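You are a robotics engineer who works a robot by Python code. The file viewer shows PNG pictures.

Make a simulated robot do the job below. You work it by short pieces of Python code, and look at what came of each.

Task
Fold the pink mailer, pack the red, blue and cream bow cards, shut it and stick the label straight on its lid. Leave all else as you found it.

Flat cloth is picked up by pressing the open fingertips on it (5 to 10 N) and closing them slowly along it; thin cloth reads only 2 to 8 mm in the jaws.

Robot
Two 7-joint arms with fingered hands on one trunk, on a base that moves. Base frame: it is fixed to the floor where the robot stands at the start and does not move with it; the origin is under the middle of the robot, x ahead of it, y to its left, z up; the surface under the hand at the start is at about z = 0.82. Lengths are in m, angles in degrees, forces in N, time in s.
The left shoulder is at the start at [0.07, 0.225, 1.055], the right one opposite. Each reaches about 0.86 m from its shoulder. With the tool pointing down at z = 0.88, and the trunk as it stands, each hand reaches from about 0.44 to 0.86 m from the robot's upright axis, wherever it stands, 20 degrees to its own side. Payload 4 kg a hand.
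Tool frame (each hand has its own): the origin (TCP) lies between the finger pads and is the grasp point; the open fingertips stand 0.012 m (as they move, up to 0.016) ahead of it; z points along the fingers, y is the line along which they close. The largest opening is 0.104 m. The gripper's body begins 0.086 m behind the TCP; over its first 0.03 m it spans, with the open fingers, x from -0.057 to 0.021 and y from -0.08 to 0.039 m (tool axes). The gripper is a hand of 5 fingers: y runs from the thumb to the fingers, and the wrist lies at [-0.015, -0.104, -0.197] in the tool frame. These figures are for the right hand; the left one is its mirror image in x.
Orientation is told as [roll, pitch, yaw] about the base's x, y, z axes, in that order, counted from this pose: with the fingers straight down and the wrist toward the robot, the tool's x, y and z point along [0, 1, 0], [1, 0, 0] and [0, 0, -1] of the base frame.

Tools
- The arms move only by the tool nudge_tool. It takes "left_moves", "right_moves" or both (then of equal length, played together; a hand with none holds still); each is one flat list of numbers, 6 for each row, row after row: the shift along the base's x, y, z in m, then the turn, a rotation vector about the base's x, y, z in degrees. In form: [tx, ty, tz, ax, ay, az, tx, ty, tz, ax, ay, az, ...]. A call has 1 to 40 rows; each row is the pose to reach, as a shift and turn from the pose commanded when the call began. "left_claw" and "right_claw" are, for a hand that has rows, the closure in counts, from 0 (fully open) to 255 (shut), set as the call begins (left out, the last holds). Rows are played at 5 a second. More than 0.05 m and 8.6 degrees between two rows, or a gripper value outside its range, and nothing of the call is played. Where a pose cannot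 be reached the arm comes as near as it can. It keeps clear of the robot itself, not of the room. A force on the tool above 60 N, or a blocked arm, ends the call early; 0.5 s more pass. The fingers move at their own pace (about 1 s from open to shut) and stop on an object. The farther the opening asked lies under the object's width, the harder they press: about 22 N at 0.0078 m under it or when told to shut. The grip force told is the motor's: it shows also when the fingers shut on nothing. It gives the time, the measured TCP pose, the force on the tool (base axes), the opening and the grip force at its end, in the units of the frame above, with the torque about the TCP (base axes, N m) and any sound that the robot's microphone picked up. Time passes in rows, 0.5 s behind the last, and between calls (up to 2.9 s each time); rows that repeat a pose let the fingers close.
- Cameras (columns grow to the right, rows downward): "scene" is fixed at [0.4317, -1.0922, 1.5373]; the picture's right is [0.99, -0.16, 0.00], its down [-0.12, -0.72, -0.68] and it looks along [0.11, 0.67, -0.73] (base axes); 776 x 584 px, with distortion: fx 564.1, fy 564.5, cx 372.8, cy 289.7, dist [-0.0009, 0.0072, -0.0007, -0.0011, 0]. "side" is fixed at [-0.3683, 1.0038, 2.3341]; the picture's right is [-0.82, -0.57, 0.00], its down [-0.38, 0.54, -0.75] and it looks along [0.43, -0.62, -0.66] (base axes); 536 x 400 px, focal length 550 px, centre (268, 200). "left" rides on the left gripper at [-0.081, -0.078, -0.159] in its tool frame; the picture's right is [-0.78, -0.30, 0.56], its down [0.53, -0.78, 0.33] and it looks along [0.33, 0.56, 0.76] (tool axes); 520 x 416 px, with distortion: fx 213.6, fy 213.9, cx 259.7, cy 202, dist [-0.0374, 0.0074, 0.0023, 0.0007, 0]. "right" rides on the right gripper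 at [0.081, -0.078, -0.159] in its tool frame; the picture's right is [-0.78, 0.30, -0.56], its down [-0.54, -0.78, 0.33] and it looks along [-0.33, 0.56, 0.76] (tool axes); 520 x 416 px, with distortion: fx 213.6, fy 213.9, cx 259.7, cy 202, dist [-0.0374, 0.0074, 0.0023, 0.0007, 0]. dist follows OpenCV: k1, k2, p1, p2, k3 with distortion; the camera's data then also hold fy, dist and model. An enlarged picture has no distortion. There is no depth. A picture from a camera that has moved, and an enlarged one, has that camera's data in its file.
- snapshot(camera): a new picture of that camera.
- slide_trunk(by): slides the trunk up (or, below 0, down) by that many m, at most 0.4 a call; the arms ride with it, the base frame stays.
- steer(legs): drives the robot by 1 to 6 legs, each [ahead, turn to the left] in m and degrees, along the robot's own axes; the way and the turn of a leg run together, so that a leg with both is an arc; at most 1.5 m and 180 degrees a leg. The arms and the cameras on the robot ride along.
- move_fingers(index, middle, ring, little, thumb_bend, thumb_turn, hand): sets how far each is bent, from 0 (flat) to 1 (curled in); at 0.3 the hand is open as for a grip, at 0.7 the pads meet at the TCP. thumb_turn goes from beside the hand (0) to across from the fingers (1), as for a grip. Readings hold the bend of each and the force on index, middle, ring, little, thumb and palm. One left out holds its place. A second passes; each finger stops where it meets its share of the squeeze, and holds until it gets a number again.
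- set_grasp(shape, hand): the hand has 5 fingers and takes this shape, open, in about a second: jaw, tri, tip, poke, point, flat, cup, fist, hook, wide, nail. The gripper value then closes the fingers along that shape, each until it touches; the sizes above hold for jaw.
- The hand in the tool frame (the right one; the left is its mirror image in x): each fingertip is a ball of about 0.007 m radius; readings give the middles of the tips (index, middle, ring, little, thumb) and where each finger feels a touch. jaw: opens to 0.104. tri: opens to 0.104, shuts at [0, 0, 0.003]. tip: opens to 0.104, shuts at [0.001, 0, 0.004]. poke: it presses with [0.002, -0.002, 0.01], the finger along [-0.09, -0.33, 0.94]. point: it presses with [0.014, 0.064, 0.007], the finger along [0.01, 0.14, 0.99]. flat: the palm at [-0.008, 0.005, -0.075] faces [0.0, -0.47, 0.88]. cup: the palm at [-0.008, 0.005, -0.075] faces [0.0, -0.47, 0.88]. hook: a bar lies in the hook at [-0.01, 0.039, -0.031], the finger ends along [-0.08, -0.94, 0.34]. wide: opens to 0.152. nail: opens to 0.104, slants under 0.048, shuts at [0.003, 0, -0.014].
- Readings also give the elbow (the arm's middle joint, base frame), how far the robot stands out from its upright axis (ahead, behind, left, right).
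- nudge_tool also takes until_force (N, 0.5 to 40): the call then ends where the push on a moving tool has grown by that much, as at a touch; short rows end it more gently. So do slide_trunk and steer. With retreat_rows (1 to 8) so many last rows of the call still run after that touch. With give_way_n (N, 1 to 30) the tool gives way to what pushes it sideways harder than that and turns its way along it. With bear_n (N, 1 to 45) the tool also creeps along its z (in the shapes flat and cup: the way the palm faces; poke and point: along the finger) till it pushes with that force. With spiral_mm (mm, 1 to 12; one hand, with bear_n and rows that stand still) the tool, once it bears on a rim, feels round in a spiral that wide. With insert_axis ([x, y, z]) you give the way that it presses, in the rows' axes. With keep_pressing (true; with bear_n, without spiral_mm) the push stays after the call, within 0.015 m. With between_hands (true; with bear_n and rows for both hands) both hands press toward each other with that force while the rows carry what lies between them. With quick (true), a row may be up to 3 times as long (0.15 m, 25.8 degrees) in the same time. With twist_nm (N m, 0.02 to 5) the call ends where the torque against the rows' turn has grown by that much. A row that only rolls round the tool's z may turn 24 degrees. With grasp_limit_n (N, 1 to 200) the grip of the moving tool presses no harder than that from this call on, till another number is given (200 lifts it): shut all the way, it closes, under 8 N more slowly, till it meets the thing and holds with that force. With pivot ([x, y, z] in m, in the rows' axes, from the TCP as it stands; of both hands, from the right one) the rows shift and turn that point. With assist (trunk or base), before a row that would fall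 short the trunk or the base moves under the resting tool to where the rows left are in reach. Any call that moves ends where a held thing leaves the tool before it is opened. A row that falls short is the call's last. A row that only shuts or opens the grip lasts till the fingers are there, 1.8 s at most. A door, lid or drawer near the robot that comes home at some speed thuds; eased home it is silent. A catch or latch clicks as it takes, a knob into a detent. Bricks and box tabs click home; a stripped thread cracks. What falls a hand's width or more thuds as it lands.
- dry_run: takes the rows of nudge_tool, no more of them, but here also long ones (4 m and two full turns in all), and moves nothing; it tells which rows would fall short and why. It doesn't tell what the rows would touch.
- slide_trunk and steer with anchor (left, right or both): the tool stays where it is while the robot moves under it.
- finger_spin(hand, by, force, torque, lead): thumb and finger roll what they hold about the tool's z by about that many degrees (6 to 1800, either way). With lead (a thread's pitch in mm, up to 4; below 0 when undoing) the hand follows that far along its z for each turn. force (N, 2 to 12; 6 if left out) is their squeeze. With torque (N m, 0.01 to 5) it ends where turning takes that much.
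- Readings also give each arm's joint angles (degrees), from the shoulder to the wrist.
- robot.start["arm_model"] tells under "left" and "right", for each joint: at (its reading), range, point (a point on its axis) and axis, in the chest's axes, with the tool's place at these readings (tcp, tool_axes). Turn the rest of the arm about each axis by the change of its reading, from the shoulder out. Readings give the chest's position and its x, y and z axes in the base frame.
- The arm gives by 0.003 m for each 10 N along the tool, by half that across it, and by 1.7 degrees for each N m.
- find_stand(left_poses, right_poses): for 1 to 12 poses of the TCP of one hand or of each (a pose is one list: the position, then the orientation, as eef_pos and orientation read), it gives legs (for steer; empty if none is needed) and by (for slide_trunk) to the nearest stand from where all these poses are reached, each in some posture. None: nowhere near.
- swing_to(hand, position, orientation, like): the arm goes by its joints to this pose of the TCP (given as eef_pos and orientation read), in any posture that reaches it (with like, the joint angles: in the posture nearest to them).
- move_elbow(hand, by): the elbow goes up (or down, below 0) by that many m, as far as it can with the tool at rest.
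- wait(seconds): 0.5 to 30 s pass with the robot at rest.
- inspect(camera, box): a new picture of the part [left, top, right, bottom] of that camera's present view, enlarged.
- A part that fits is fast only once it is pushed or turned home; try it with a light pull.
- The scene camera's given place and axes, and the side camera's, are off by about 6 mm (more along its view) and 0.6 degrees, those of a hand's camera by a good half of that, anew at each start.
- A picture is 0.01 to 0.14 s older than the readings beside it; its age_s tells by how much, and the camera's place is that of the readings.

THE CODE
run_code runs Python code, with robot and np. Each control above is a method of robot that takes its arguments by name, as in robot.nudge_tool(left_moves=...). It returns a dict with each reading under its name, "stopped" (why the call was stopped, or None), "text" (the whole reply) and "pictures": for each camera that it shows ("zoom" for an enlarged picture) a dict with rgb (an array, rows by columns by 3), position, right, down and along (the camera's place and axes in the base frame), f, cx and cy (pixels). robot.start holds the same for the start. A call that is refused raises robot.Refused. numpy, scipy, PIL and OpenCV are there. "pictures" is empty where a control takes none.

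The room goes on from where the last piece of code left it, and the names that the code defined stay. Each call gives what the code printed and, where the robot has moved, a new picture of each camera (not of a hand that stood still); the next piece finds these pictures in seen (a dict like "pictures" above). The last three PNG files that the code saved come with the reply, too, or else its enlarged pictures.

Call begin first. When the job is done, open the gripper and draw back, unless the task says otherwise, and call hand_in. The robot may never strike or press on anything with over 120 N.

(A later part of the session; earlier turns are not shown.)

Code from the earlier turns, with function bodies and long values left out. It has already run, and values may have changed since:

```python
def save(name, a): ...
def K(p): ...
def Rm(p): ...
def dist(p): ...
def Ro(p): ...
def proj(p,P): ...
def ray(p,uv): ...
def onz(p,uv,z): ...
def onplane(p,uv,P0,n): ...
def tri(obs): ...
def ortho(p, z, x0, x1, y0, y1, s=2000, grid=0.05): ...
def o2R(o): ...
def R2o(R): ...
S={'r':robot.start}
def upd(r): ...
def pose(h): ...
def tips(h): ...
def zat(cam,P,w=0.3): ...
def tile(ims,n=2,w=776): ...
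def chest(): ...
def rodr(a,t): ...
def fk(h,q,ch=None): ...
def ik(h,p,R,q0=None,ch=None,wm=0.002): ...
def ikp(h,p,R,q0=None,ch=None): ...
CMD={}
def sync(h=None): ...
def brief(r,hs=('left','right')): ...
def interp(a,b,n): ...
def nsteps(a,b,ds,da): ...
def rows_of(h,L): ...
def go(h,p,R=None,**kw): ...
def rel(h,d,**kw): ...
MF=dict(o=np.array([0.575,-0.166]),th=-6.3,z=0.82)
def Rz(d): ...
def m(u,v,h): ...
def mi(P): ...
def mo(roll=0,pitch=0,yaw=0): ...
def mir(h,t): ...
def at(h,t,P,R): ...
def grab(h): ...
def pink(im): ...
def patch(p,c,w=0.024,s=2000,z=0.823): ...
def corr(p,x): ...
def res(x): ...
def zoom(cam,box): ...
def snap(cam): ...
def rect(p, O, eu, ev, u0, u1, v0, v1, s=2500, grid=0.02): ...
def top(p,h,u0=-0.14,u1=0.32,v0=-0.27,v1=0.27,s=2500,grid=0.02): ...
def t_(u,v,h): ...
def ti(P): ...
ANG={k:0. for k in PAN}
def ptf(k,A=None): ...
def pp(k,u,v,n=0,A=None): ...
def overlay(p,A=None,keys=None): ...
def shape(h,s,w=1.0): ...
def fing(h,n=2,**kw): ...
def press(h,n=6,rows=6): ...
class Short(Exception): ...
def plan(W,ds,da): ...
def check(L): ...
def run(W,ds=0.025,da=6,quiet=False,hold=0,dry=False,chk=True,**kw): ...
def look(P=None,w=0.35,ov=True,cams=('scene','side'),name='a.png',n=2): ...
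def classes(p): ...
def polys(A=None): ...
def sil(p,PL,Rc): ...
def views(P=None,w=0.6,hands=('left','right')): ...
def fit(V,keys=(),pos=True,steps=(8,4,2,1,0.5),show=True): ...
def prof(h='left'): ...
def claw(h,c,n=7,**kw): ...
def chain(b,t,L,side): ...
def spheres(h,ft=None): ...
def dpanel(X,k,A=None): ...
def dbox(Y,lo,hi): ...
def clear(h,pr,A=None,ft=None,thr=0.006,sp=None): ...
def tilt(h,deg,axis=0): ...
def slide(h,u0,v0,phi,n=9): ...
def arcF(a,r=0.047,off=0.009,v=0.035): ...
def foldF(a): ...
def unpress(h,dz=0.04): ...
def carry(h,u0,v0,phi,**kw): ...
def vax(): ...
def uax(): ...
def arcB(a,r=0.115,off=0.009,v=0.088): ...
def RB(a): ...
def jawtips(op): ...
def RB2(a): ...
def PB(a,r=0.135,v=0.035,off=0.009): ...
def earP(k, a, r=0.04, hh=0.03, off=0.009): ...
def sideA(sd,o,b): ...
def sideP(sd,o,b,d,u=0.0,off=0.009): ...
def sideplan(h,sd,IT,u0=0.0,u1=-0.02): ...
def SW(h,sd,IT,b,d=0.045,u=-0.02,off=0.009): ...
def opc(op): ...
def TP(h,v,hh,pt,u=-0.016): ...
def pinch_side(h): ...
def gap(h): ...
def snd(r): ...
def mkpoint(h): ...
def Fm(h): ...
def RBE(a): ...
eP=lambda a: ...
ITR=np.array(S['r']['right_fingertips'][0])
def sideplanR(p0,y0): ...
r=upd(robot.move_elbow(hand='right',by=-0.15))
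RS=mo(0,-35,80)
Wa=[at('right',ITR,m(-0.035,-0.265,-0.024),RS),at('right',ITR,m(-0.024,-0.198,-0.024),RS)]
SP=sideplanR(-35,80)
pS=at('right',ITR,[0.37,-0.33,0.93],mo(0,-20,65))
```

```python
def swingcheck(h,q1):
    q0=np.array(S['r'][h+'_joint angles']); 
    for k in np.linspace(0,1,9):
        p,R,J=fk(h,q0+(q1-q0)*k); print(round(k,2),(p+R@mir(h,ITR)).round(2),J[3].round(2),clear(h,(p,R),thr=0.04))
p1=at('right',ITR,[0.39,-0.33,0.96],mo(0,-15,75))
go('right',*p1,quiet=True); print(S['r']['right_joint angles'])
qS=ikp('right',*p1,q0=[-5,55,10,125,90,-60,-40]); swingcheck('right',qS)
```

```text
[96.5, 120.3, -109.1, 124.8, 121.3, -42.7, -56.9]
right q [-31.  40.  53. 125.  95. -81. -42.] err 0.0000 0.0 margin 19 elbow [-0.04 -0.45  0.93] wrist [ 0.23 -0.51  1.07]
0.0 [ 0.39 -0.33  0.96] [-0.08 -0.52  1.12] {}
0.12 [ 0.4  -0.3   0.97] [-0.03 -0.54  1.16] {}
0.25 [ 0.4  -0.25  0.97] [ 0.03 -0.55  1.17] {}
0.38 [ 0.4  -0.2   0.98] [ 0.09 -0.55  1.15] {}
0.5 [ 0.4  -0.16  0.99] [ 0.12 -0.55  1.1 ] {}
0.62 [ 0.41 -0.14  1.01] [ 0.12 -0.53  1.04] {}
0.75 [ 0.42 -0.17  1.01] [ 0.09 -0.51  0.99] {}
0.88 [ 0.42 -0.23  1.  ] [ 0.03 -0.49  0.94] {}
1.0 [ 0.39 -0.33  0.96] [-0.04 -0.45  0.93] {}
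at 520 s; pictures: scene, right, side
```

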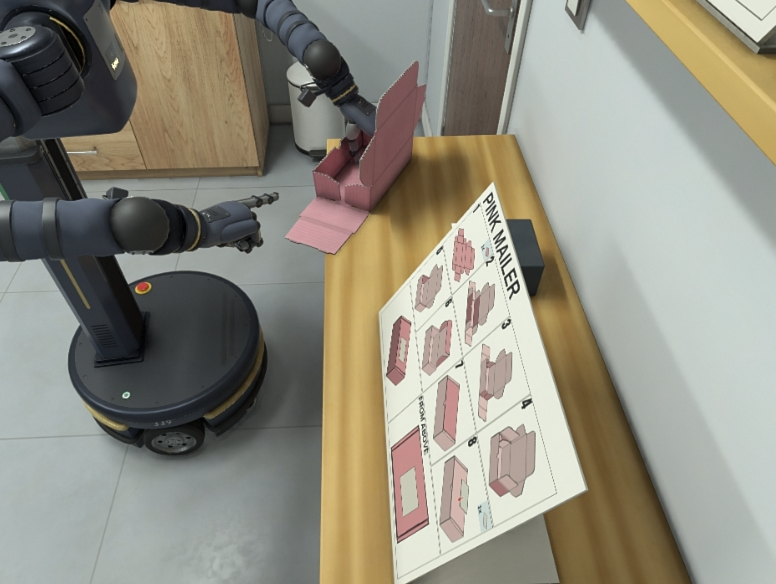

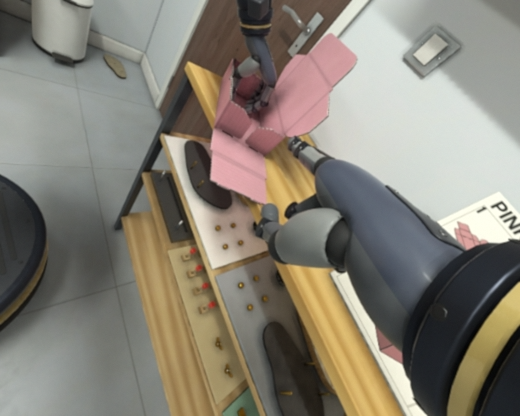

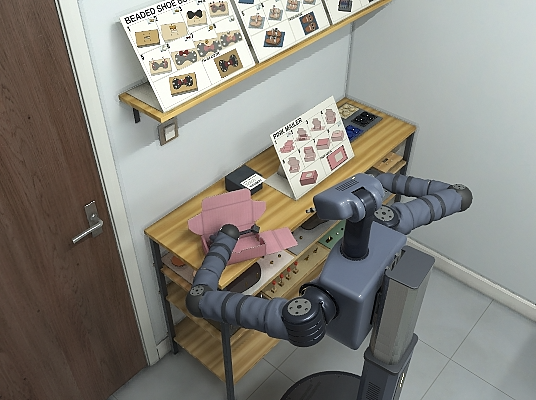

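```python
r=upd(robot.swing_to(hand='right',position=[float(x) for x in p1[0]],orientation=[float(x) for x in R2o(p1[1])],like=[float(x) for x in qS])); sync('right'); brief(r); print(r['right_elbow'])
Wa=[at('right',ITR,m(-0.035,-0.27,0.04),mo(0,-25,80)),at('right',ITR,m(-0.035,-0.265,-0.024),RS),at('right',ITR,m(-0.024,-0.198,-0.024),RS)]
for w in plan({'right':Wa},0.03,8)['right']: print(clear('right',w),end=' ')
run({'right':Wa+[w for _,_,w in SP]},dry=True)
```

```text
left [ 0.5836 -0.0787  0.8339] [0.0, -0.3, -34.0] F [0.1, 0.7, 18.6] ff [7.5, 0.0, 0.0, 0.1, 11.2, 0.1] op 0.0358 q [74, 13, -88, 83, 49, -57, 45]
  right [ 0.3321 -0.397   0.9062] [-0.3, -15.0, 41.0] F [0.1, -0.1, 0.8] ff [0.0, 0.0, 0.1, 0.1, 0.1, 0.0] op 0.0645 q [-30, 40, 52, 125, 95, -81, -43]
[-0.0439, -0.4486, 0.9287]
{} {} {} {} {} {} {} {} {} {} dry: ok 35
at 525 s; pictures: scene, side
```

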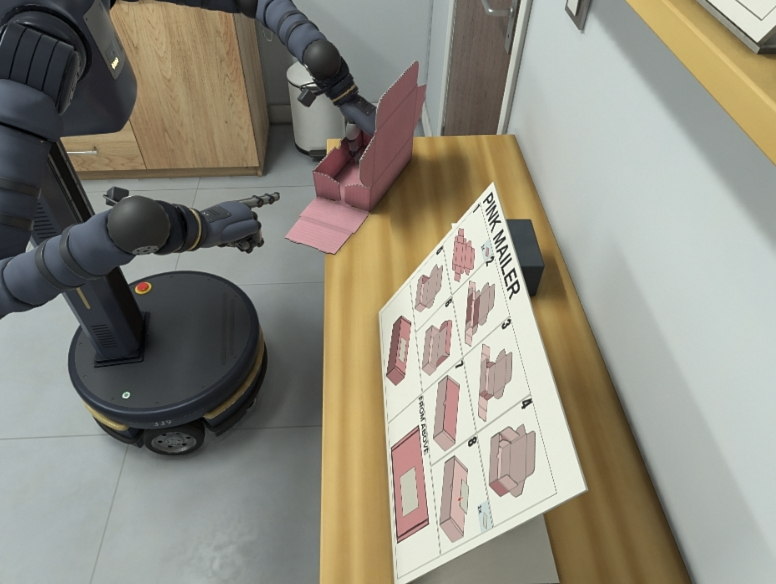

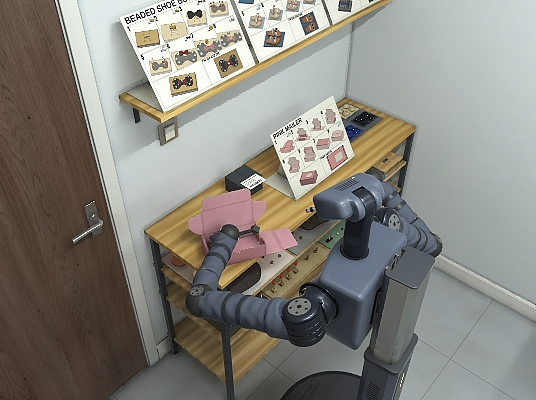

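```python
run({'right':Wa},quiet=True,ds=0.02); print(mi(tips('right'))[0])
run({'right':[w for _,_,w in SP[:10]]},ds=0.008,hold=3); print(Fm('right'))
z0=zat('scene',m(0,-0.08,0.05),0.3)
if np.linalg.norm(Fm('right'))<3:
    run({'right':[w for o,b,w in SP[10:] if b<=85]},ds=0.006,hold=3); print(Fm('right'))
    ANG.update(sideA('R',90,85))
z=zoom('left',[170,30,520,310]); save('a.png',tile([z0,z,overlay(z),zat('scene',m(0,-0.08,0.05),0.3)]))
```

```text
[-0.0257 -0.1972 -0.0218]
  right [ 0.4454 -0.2756  0.8598] [-0.1, -12.5, 55.5] F [-0.53, -0.64, -0.12] ff [0.8, 0.0, 0.1, 0.1, 0.1, 0.1] op 0.0628 q [2, 40, 10, 116, 78, -80, -40]
[-0.1 -0.8 -0.1]
  right [ 0.4734 -0.2388  0.8803] [-0.2, 6.3, 55.6] F [0.08, -0.11, 1.38] ff [1.8, 0.0, 0.0, 0.0, 0.0, 0.0] op 0.0632 q [27, 41, -14, 113, 66, -94, -21]
[ 0.1 -0.   1.4]
at 540 s; pictures: scene, right, side, a.png
```

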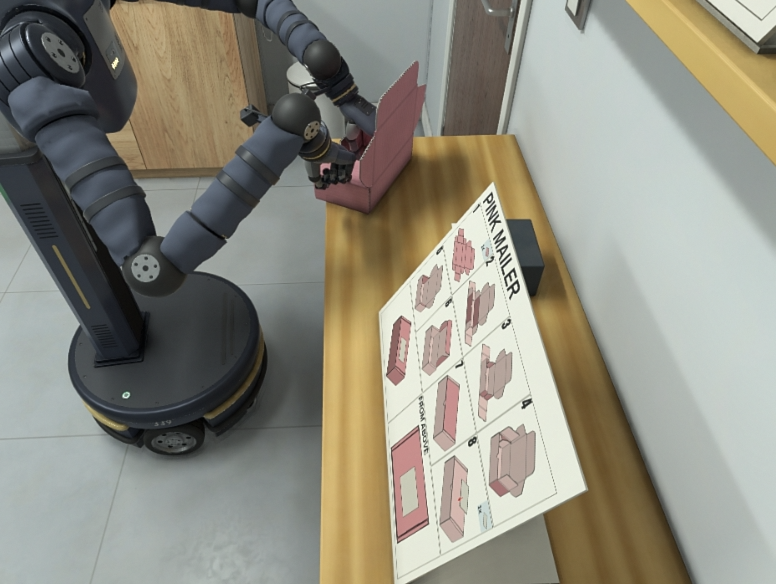

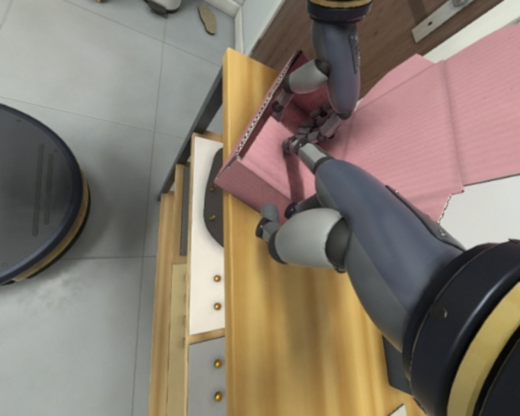

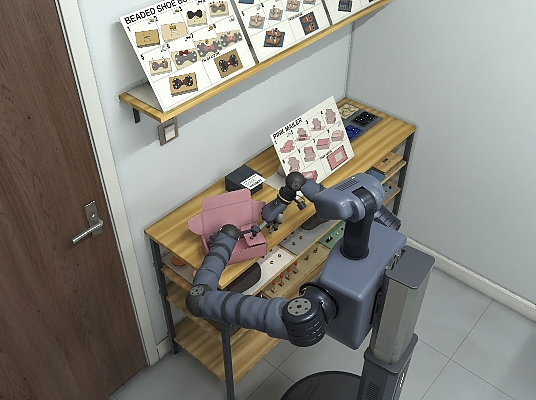

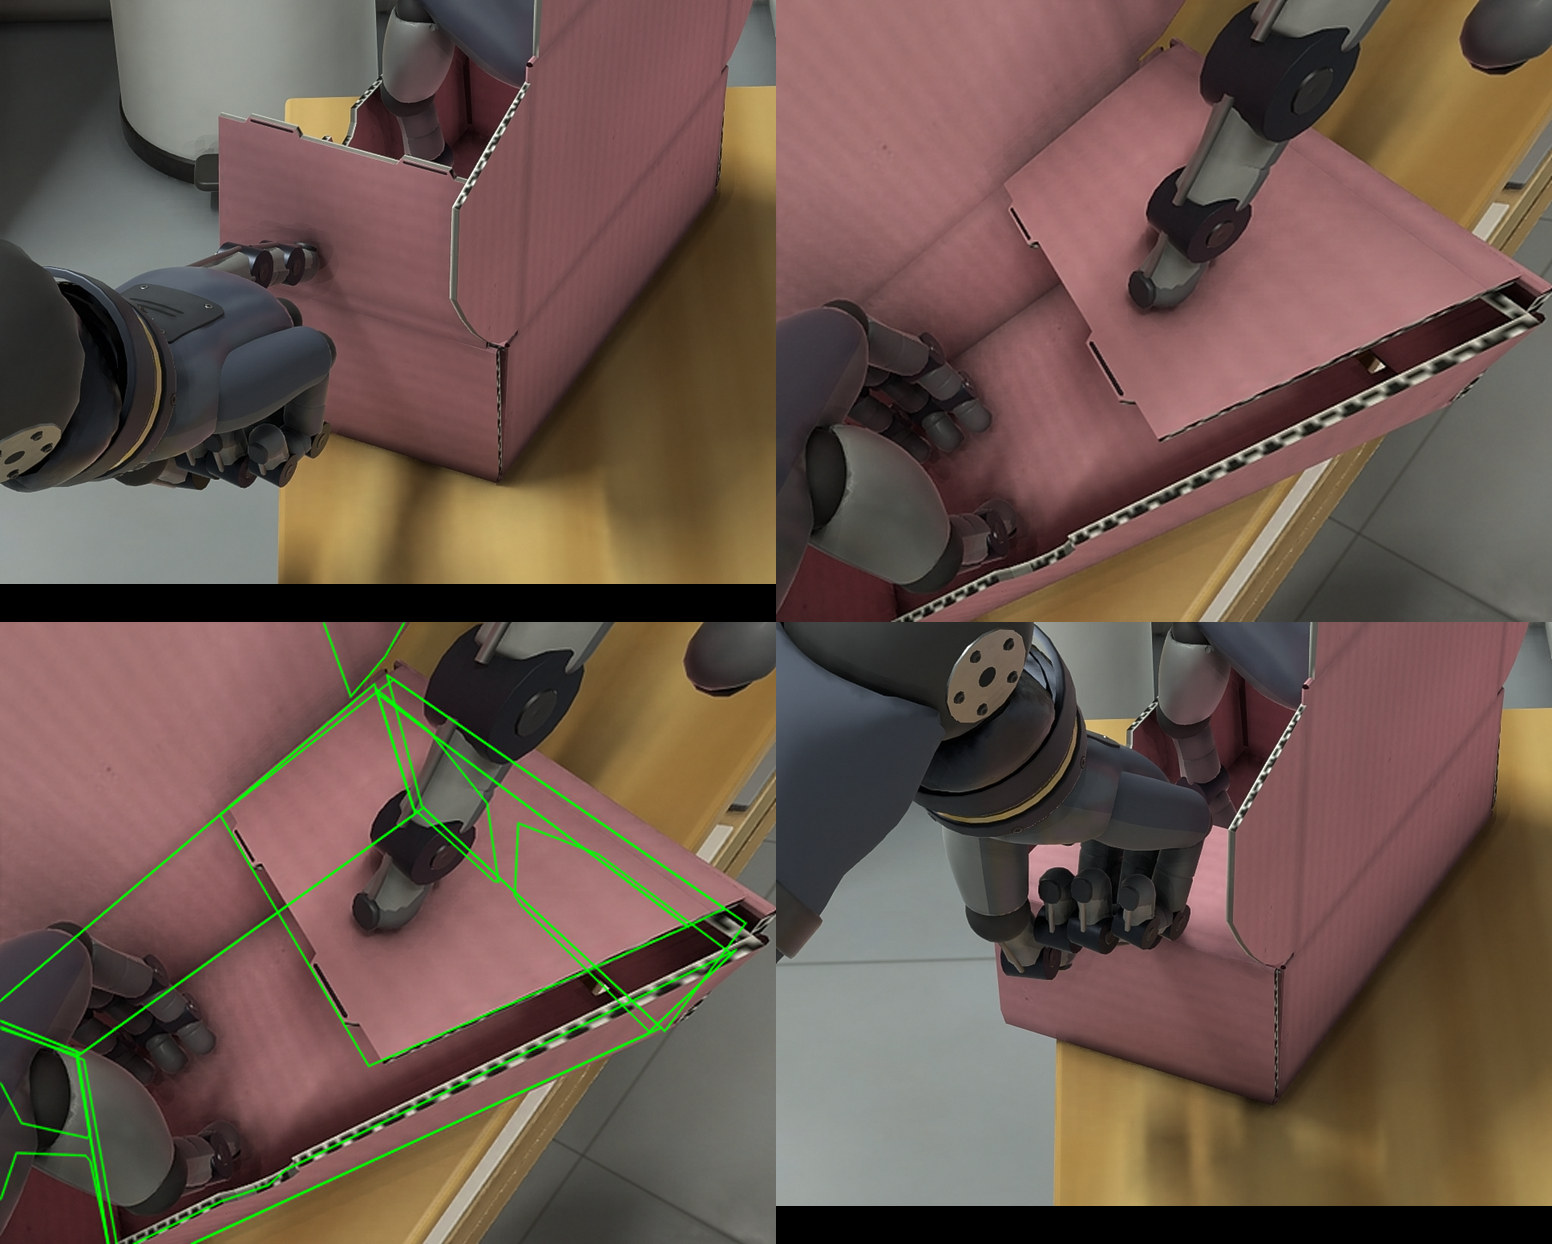

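```python
MF['o']=m(0,-0.0025,0)[:2]
Wd=[at('right',ITR,sideP('R',90,b,0.043,-0.02),mo(0,np.interp(b,[85,125,150],[7,18,32]),90)) for b in (95,105,115,125,135,145)]
run({'right':Wd},dry=True)
run({'right':Wd},ds=0.005,da=3,hold=3); print(Fm('right'))
z1=zoom('left',[170,30,520,310])
run({'right':Wd[::-1][1:]+[at('right',ITR,sideP('R',90,75,0.043,-0.02),mo(0,4,90)),at('right',ITR,m(-0.02,-0.09,0.118),mo(0,3,90)),at('right',ITR,m(-0.03,-0.13,0.15),mo(0,0,90))]},ds=0.008,da=4,hold=2)
shape('right','jaw'); claw('right',opc(0.043),n=6,grasp_limit_n=200)
ANG.update(oR=72,sR=60,iR=45)
z=zoom('left',[170,30,520,310]); zz=zat('scene',m(0,-0.08,0.05),0.3); save('a.png',tile([z1,overlay(z),zz,overlay(zz)]))
```

```text
dry: ok 6
  off right 0.0033 0.8
  right [ 0.4674 -0.2479  0.8758] [-0.3, 28.5, 55.4] F [1.04, 1.12, 0.92] ff [1.1, 0.0, 0.0, 0.0, 0.0, 0.0] op 0.0666 q [46, 42, -38, 106, 64, -106, -12]
[0.2 1.5 0.9]
  right [ 0.427  -0.2911  0.9404] [-0.1, -0.3, 55.4] F [0.08, -0.1, -0.09] ff [0.0, 0.1, 0.0, 0.0, 0.1, 0.0] op 0.0624 q [18, 66, -6, 121, 90, -78, -21]
at 553 s; pictures: scene, right, side, a.png
```

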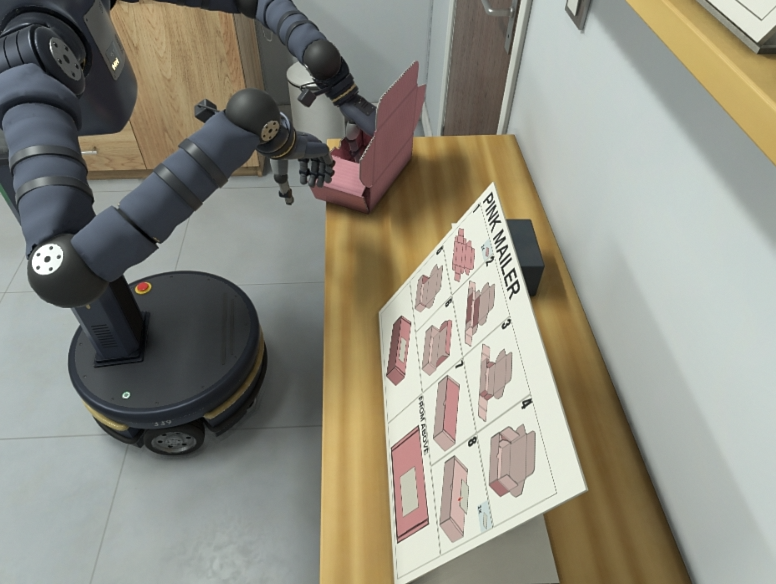

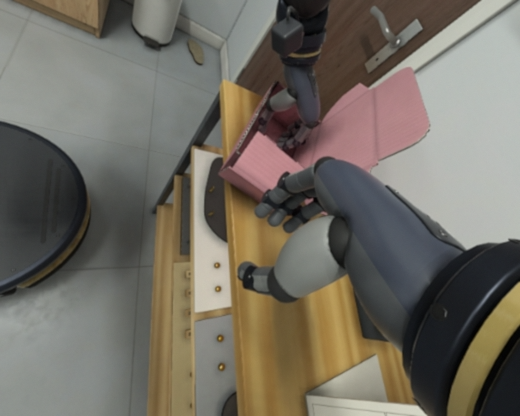

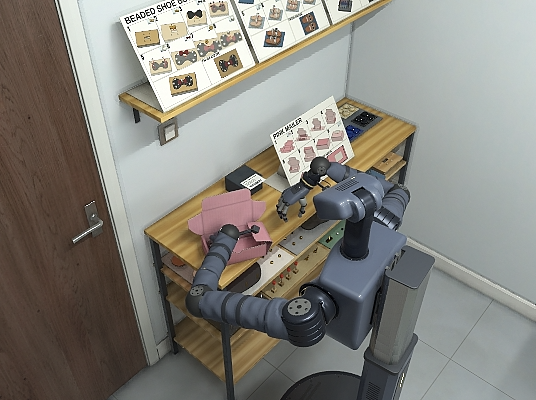

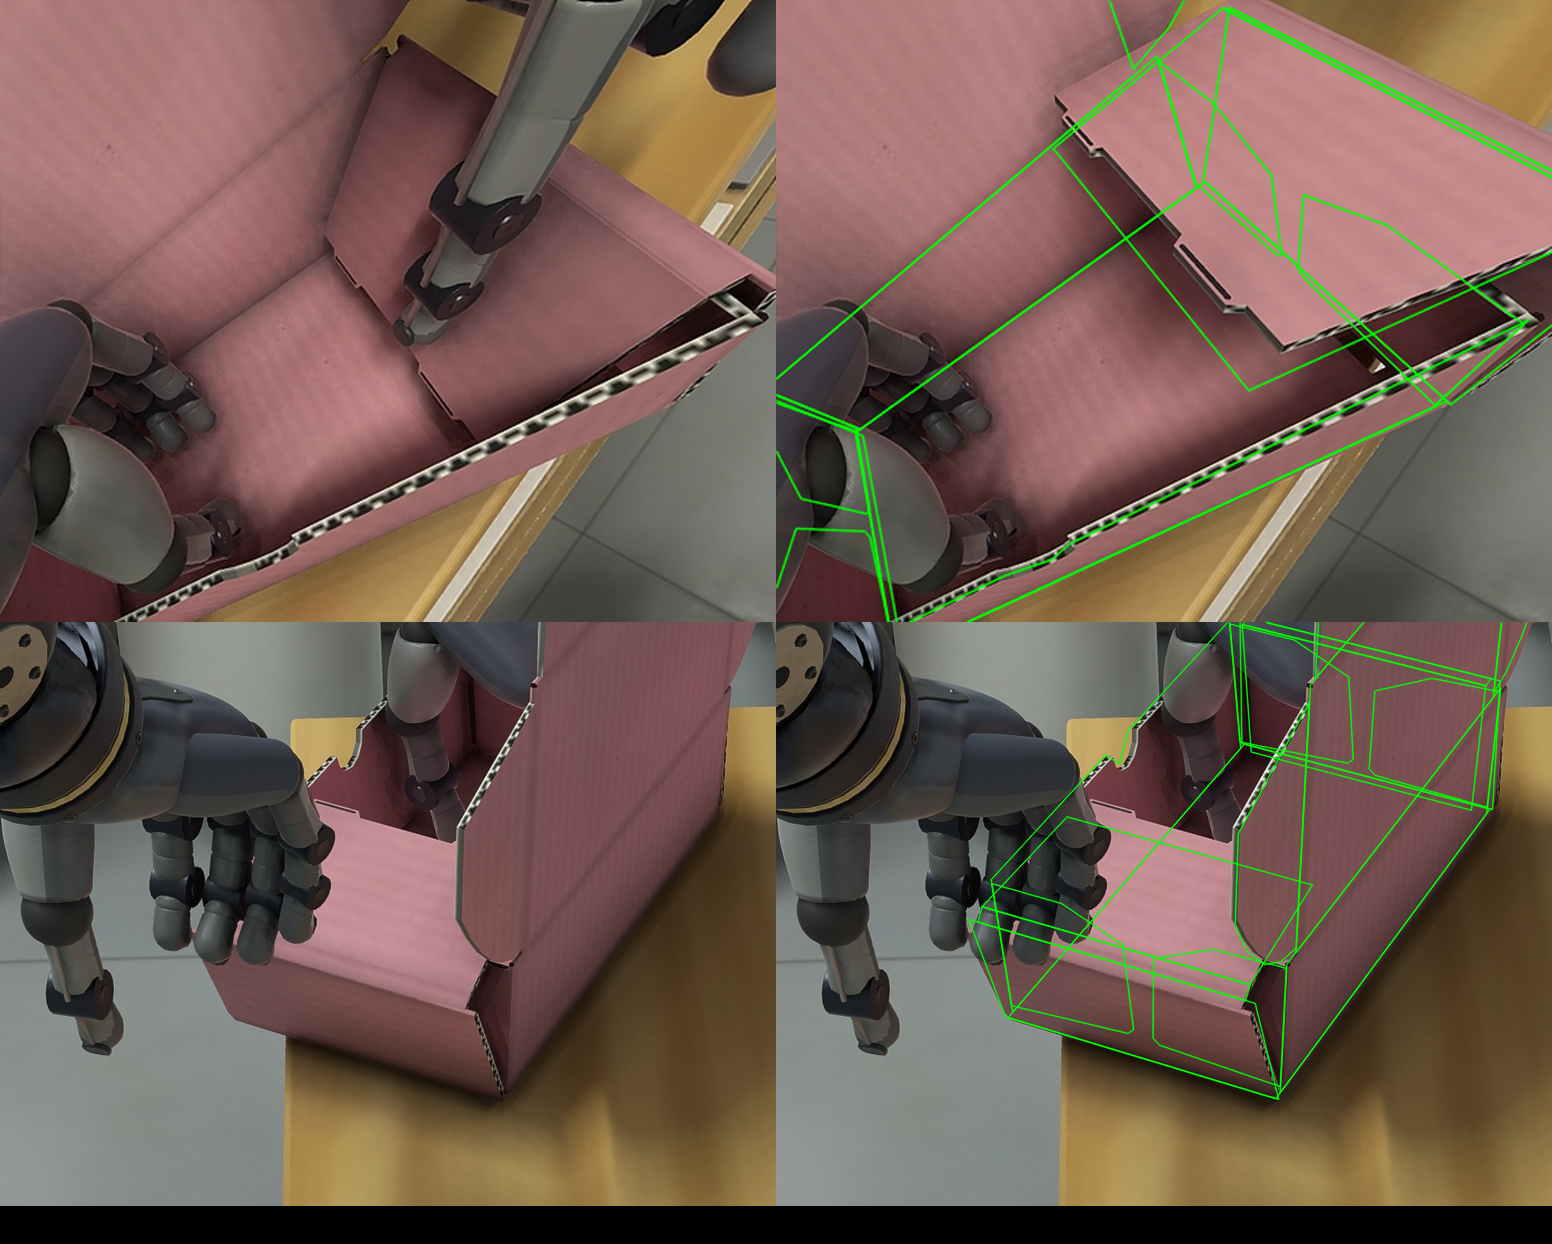

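```python
Wp=[TP('right',0.152,0.10,-25),TP('right',0.149,0.058,-25),TP('right',0.135,0.052,-25),TP('right',0.1195,0.048,-25),TP('right',0.1195,0.036,-10),TP('right',0.1195,0.026,0)]
run({'right':Wp},dry=True)
run({'right':Wp[:1]},ds=0.015,quiet=True)
run({'right':Wp[1:]},ds=0.004,da=3,hold=3); print(mi(tips('right')),Fm('right'))
z=zoom('left',[170,30,520,310]); save('a.png',tile([z,zat('scene',m(0,-0.08,0.05),0.3)]))
```

```text
dry: ok 14
  right [ 0.5037 -0.1755  0.8487] [-0.3, -0.1, 55.9] F [0.71, 0.32, 1.27] ff [0.6, 0.3, 0.0, 0.0, 0.0, 0.1] op 0.044 q [32, 41, -29, 109, 65, -77, -18]
[[-0.0237 -0.0611  0.0249]
 [-0.007  -0.0621  0.0253]
 [ 0.0097 -0.0622  0.0283]
 [ 0.025  -0.0605  0.0407]
 [-0.018  -0.1214  0.0253]] [0.4 0.7 1.3]
at 562 s; pictures: scene, right, side, a.png
```

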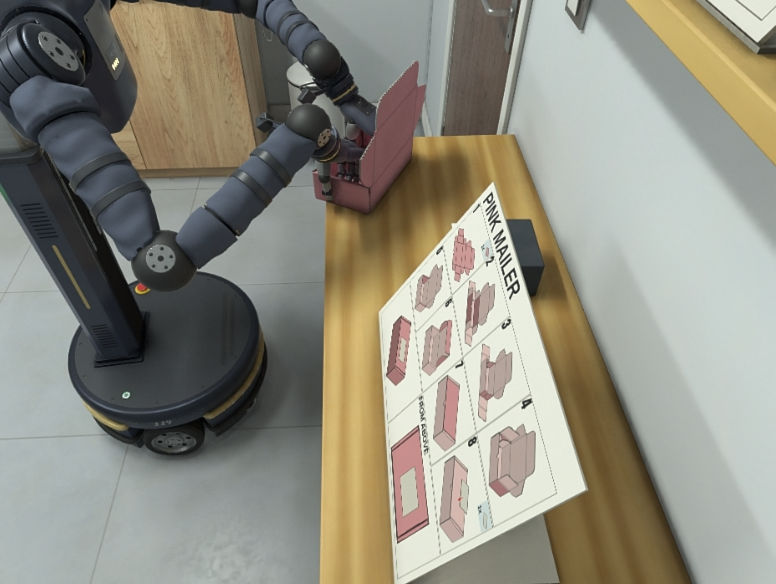

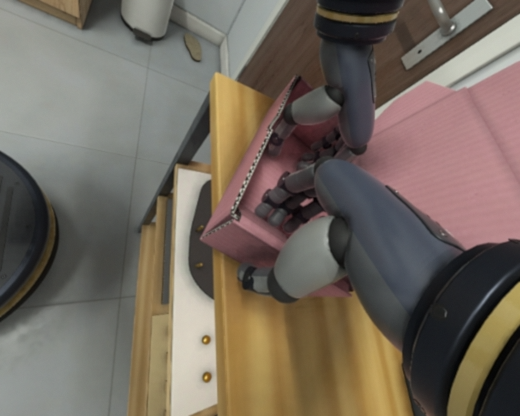

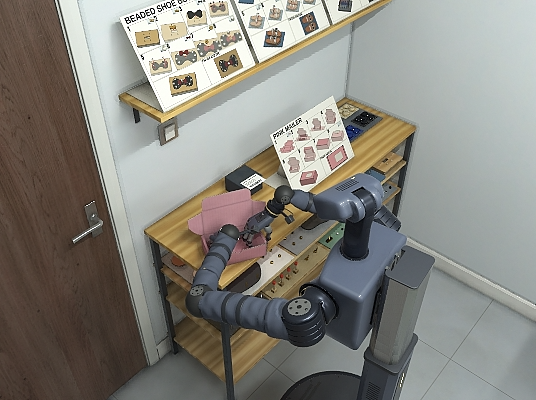

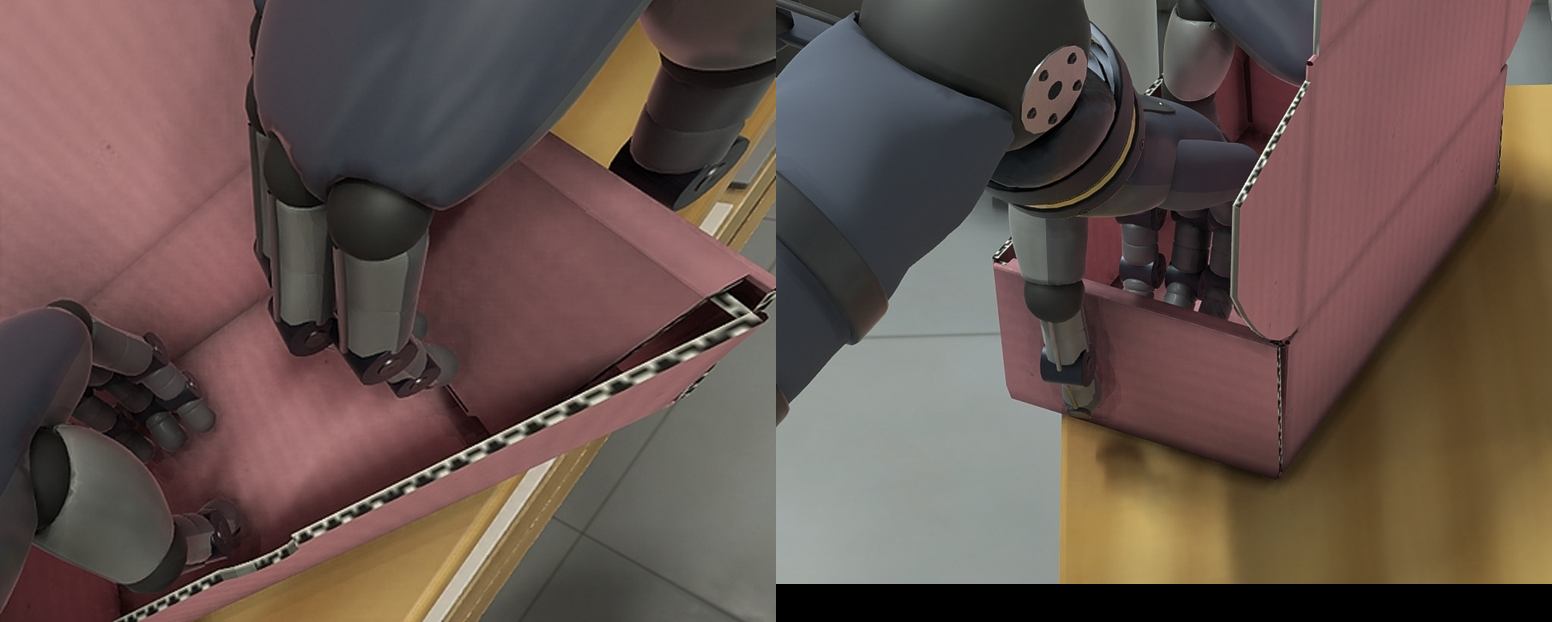

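```python
def tryrun(f,*a,**k):
    try: return f(*a,**k)
    except Short as e:
        print('short:',e); sync(); return S['r']
tryrun(go,'right',m(-0.016,-0.0975,0.023),mo(0,0,90),ds=0.003,quiet=True)
claw('right',opc(0.031),n=5)
tryrun(go,'right',m(-0.016,-0.102,0.023),mo(0,0,90),ds=0.003,quiet=True)
r=claw('right',255,n=10); print(gap('right'),r['right_finger forces'],Fm('right'),snd(r))
for i in range(4):
    if gap('right')[0]<0.021: break
    r=tryrun(go,'right',CMD['right'][0]-vax()*0.002+[0,0,0.0005],None,hold=5,quiet=True)
    print(gap('right'),r['right_finger forces'],Fm('right'),mi(tips('right'))[[0,4],1],snd(r))
r=upd(robot.wait(seconds=1)); print(gap('right'),snd(r))
z=zoom('left',[170,30,520,310]); save('a.png',tile([z,zat('scene',m(0,-0.08,0.05),0.3)]))
```

```text
off right 0.0037 0.4
STOPPED: stopped in row 1 (right hand): the held thing left the tool; the commanded pose is now the measured one
  right [ 0.4981 -0.1809  0.8435] [-0.3, -0.1, 55.9] F [0.4, 1.7, 0.8] ff [0.8, 0.5, 0.0, 0.0, 0.1, 0.0] op 0.0286 q [30, 42, -29, 110, 65, -76, -18]
short: stopped
[0.0292 0.029  0.0281] [7.4, 1.6, 1.4, 0.1, 17.5, 0.1] [-0.3 -3.4  0.2] ["right joints allow a turn about the tool's z of: [90.0, -170.0]"]
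  off right 0.0041 0.5
[0.0291 0.0289 0.028 ] [7.2, 1.3, 1.4, 0.0, 16.2, 0.0] [ 0. -6.  0.] [-0.0859 -0.115 ] ["right joints allow a turn about the tool's z of: [90.0, -170.0]"]
  off right 0.0043 0.5
[0.0215 0.0232 0.0225] [6.6, 1.7, 0.6, 0.0, 16.1, 0.0] [ 0.2 -4.9 -0.1] [-0.0918 -0.1133] ["right joints allow a turn about the tool's z of: [90.0, -170.0]"]
  off right 0.0036 0.2
[0.0189 0.0197 0.019 ] [7.6, 3.5, 2.3, 0.1, 15.9, 0.0] [-0.5 -2.4 -2.1] [-0.0924 -0.1113] ["right joints allow a turn about the tool's z of: [90.0, -170.0]"]
[0.0189 0.0195 0.0193] []
at 575 s; pictures: scene, right, side, a.png
```

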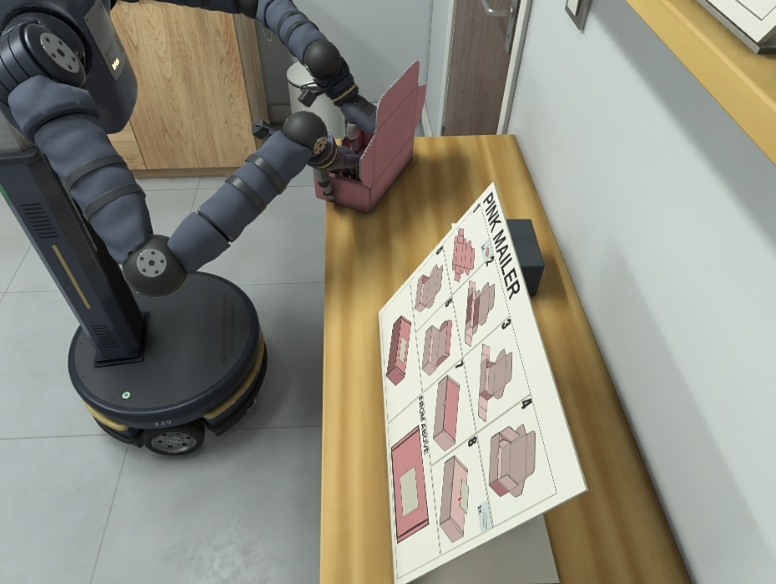

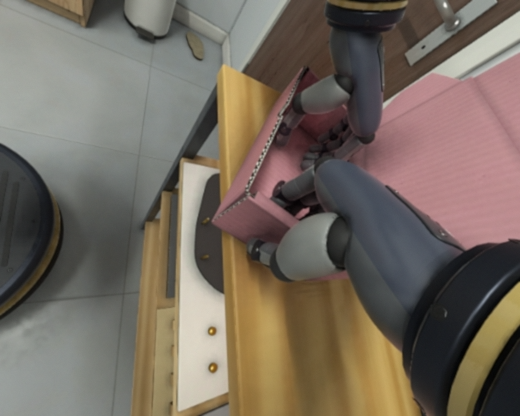

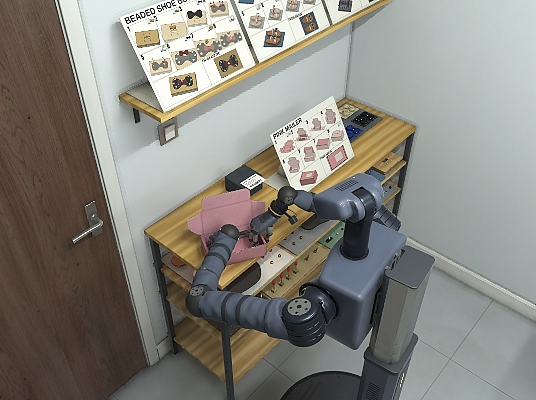

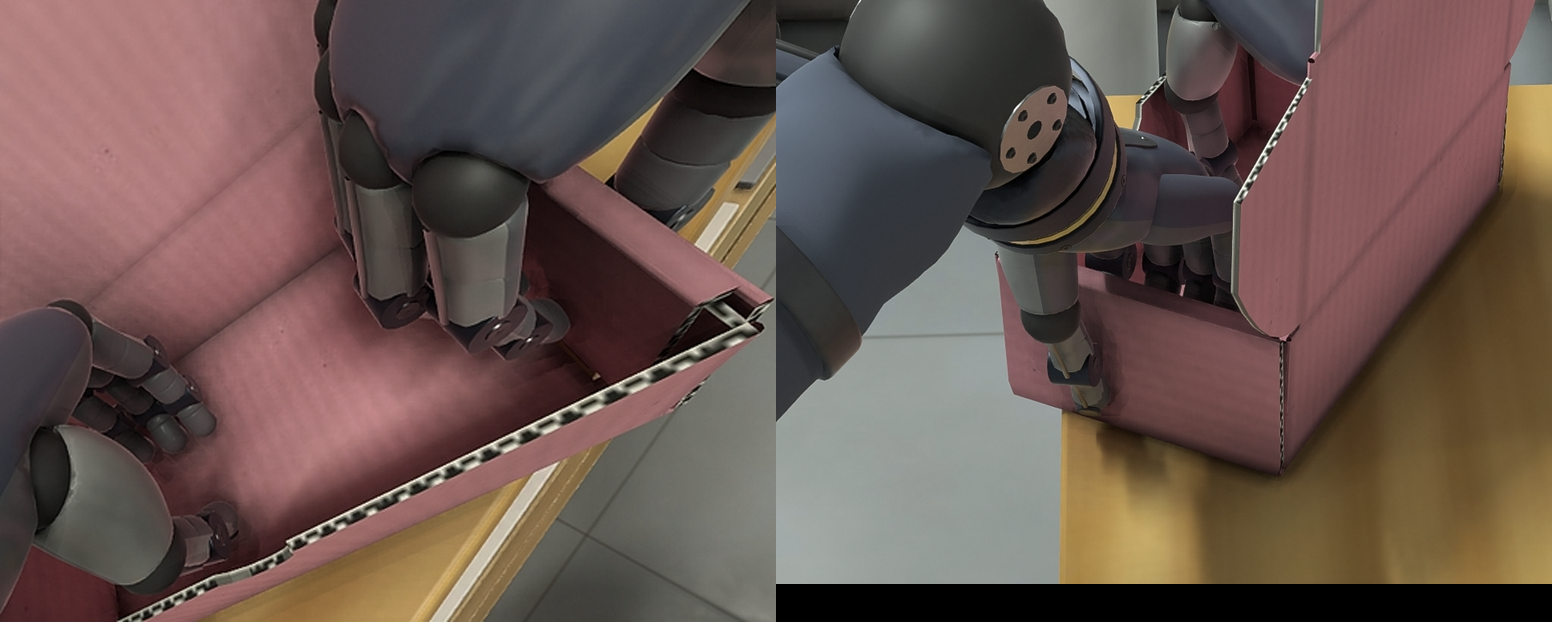

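```python
r=claw('right',opc(0.04),n=7); print(snd(r))
sync('right')
r=go('right',CMD['right'][0]+[0,0,0.085],None,ds=0.015,hold=3); print(snd(r))
ANG.update(sideA('R',90,180))
z=zoom('left',[200,60,460,268]); save('a.png',tile([z,zat('scene',m(0,-0.08,0.05),0.3)]))
```

```text
["right joints allow a turn about the tool's z of: [90.0, -170.0]", 'heard: click, click']
  right [ 0.4963 -0.1871  0.929 ] [-0.3, -0.1, 56.0] F [-0.23, 0.36, 0.22] ff [0.0, 0.0, 0.0, 0.0, 0.1, 0.0] op 0.0382 q [40, 44, -26, 113, 72, -86, -12]
["right joints allow a turn about the tool's z of: [160.0, -170.0]"]
at 579 s; pictures: scene, right, side, a.png
```

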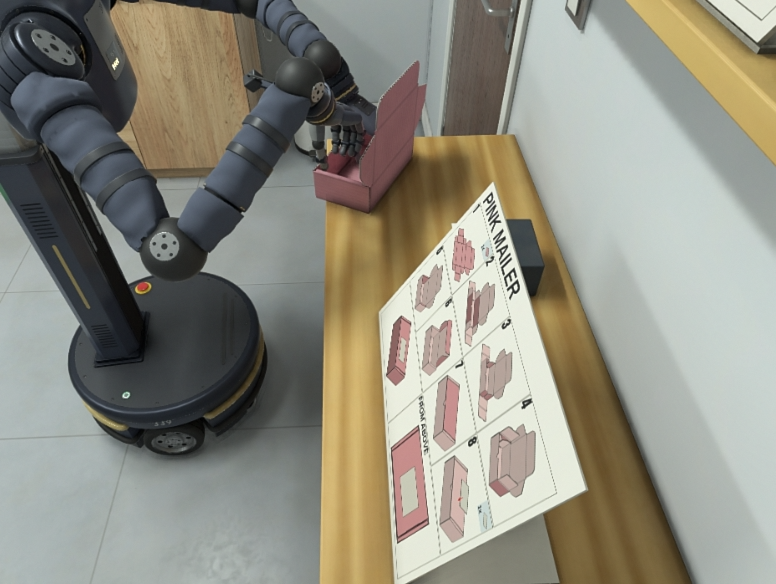

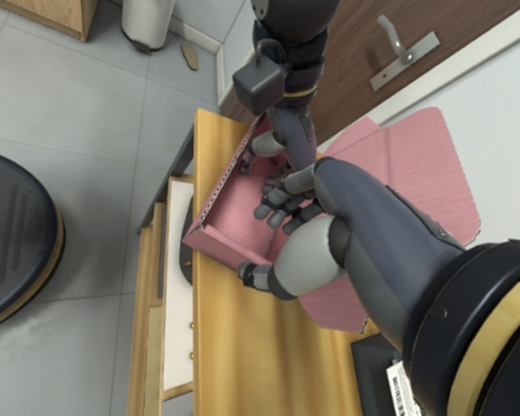

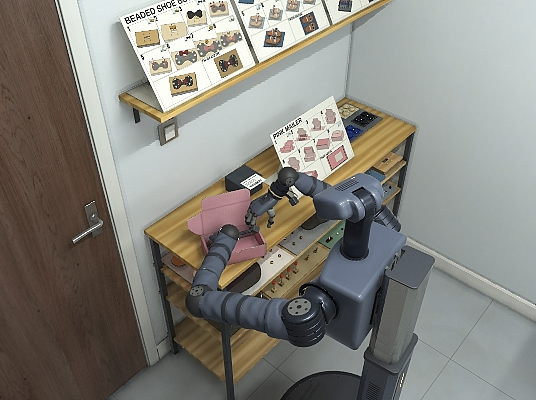

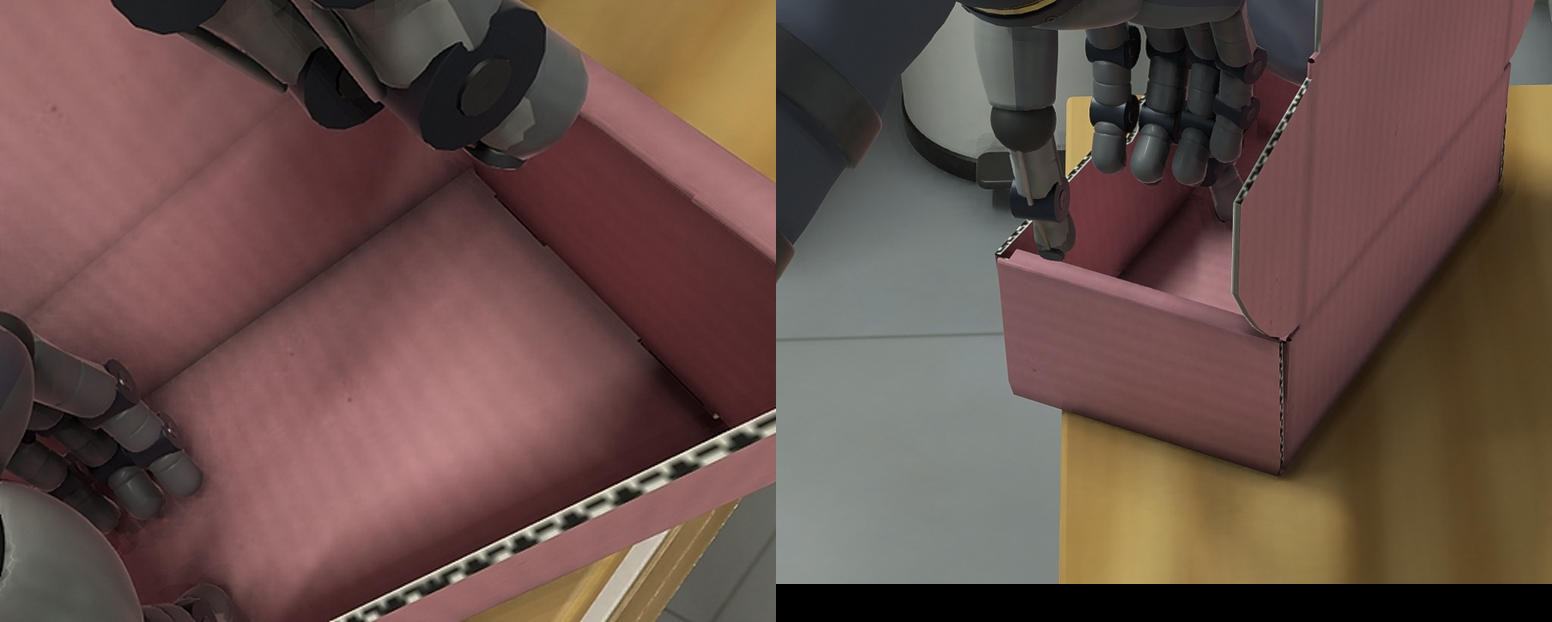

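```python
run({'right':[(m(-0.03,-0.17,0.14),mo(0,0,80)),([0.40,-0.33,1.0],o2R([0,0,20]))]},quiet=True)
unpress('left',0.075)
V=views(m(0.0,0.0,0.08),0.6); fit(V,['B'],steps=(2,1,0.5),show=False)
go('left',m(-0.0605,0.0,0.10),mo(0,0,-3),quiet=True,left_claw=150)
go('left',m(-0.0605,0.0,0.036),mo(0,0,-3),ds=0.012,hold=2,quiet=True)
r=claw('left',255,n=10,grasp_limit_n=16); brief(r,['left'])
carry('left',0.02,0.02,0)
claw('left',150,n=5); sync('left'); rel('left',[0,0,0.085],quiet=True)
run({'left':[(m(-0.12,0.12,0.16),mo(0,0,-20))]},quiet=True)
V=views(m(0.0,0.0,0.08),0.6); fit(V,['B'],steps=(4,2,1,0.5))
```

```text
pose [ 0.5716 -0.1079] -34.9 table uv [-0.0065  0.0601] {'F': 86, 'B': 87, 'eFL': 90, 'eBL': 92, 'oL': 90, 'sL': 90, 'iL': 90, 'eFR': 90, 'eBR': 90, 'oR': 90, 'sR': 90, 'iR': 90}
  off left 0.0033 0.3
  left [ 0.5234 -0.0749  0.8537] [0.4, -0.2, -38.1] F [-0.09, -0.01, 0.04] ff [9.0, 2.9, 2.5, 0.1, 14.5, 0.1] op 0.0002 q [74, 17, -88, 98, 47, -64, 49]
  left [ 0.5343 -0.1421  0.8537] [0.3, 0.1, -9.4] F [-0.02, 0.38, 0.78] ff [9.4, 3.0, 1.9, 0.1, 14.1, 0.0] op 0.0002 q [73, -2, -87, 83, 37, -82, 77]
  off left 0.0035 0.4
pose [ 0.5961 -0.1456] 2.1 table uv [0.0219 0.0252] {'F': 86, 'B': 88, 'eFL': 90, 'eBL': 92, 'oL': 90, 'sL': 90, 'iL': 90, 'eFR': 90, 'eBR': 90, 'oR': 90, 'sR': 90, 'iR': 90}
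at 597 s; pictures: scene, right, left, side, a.png
```

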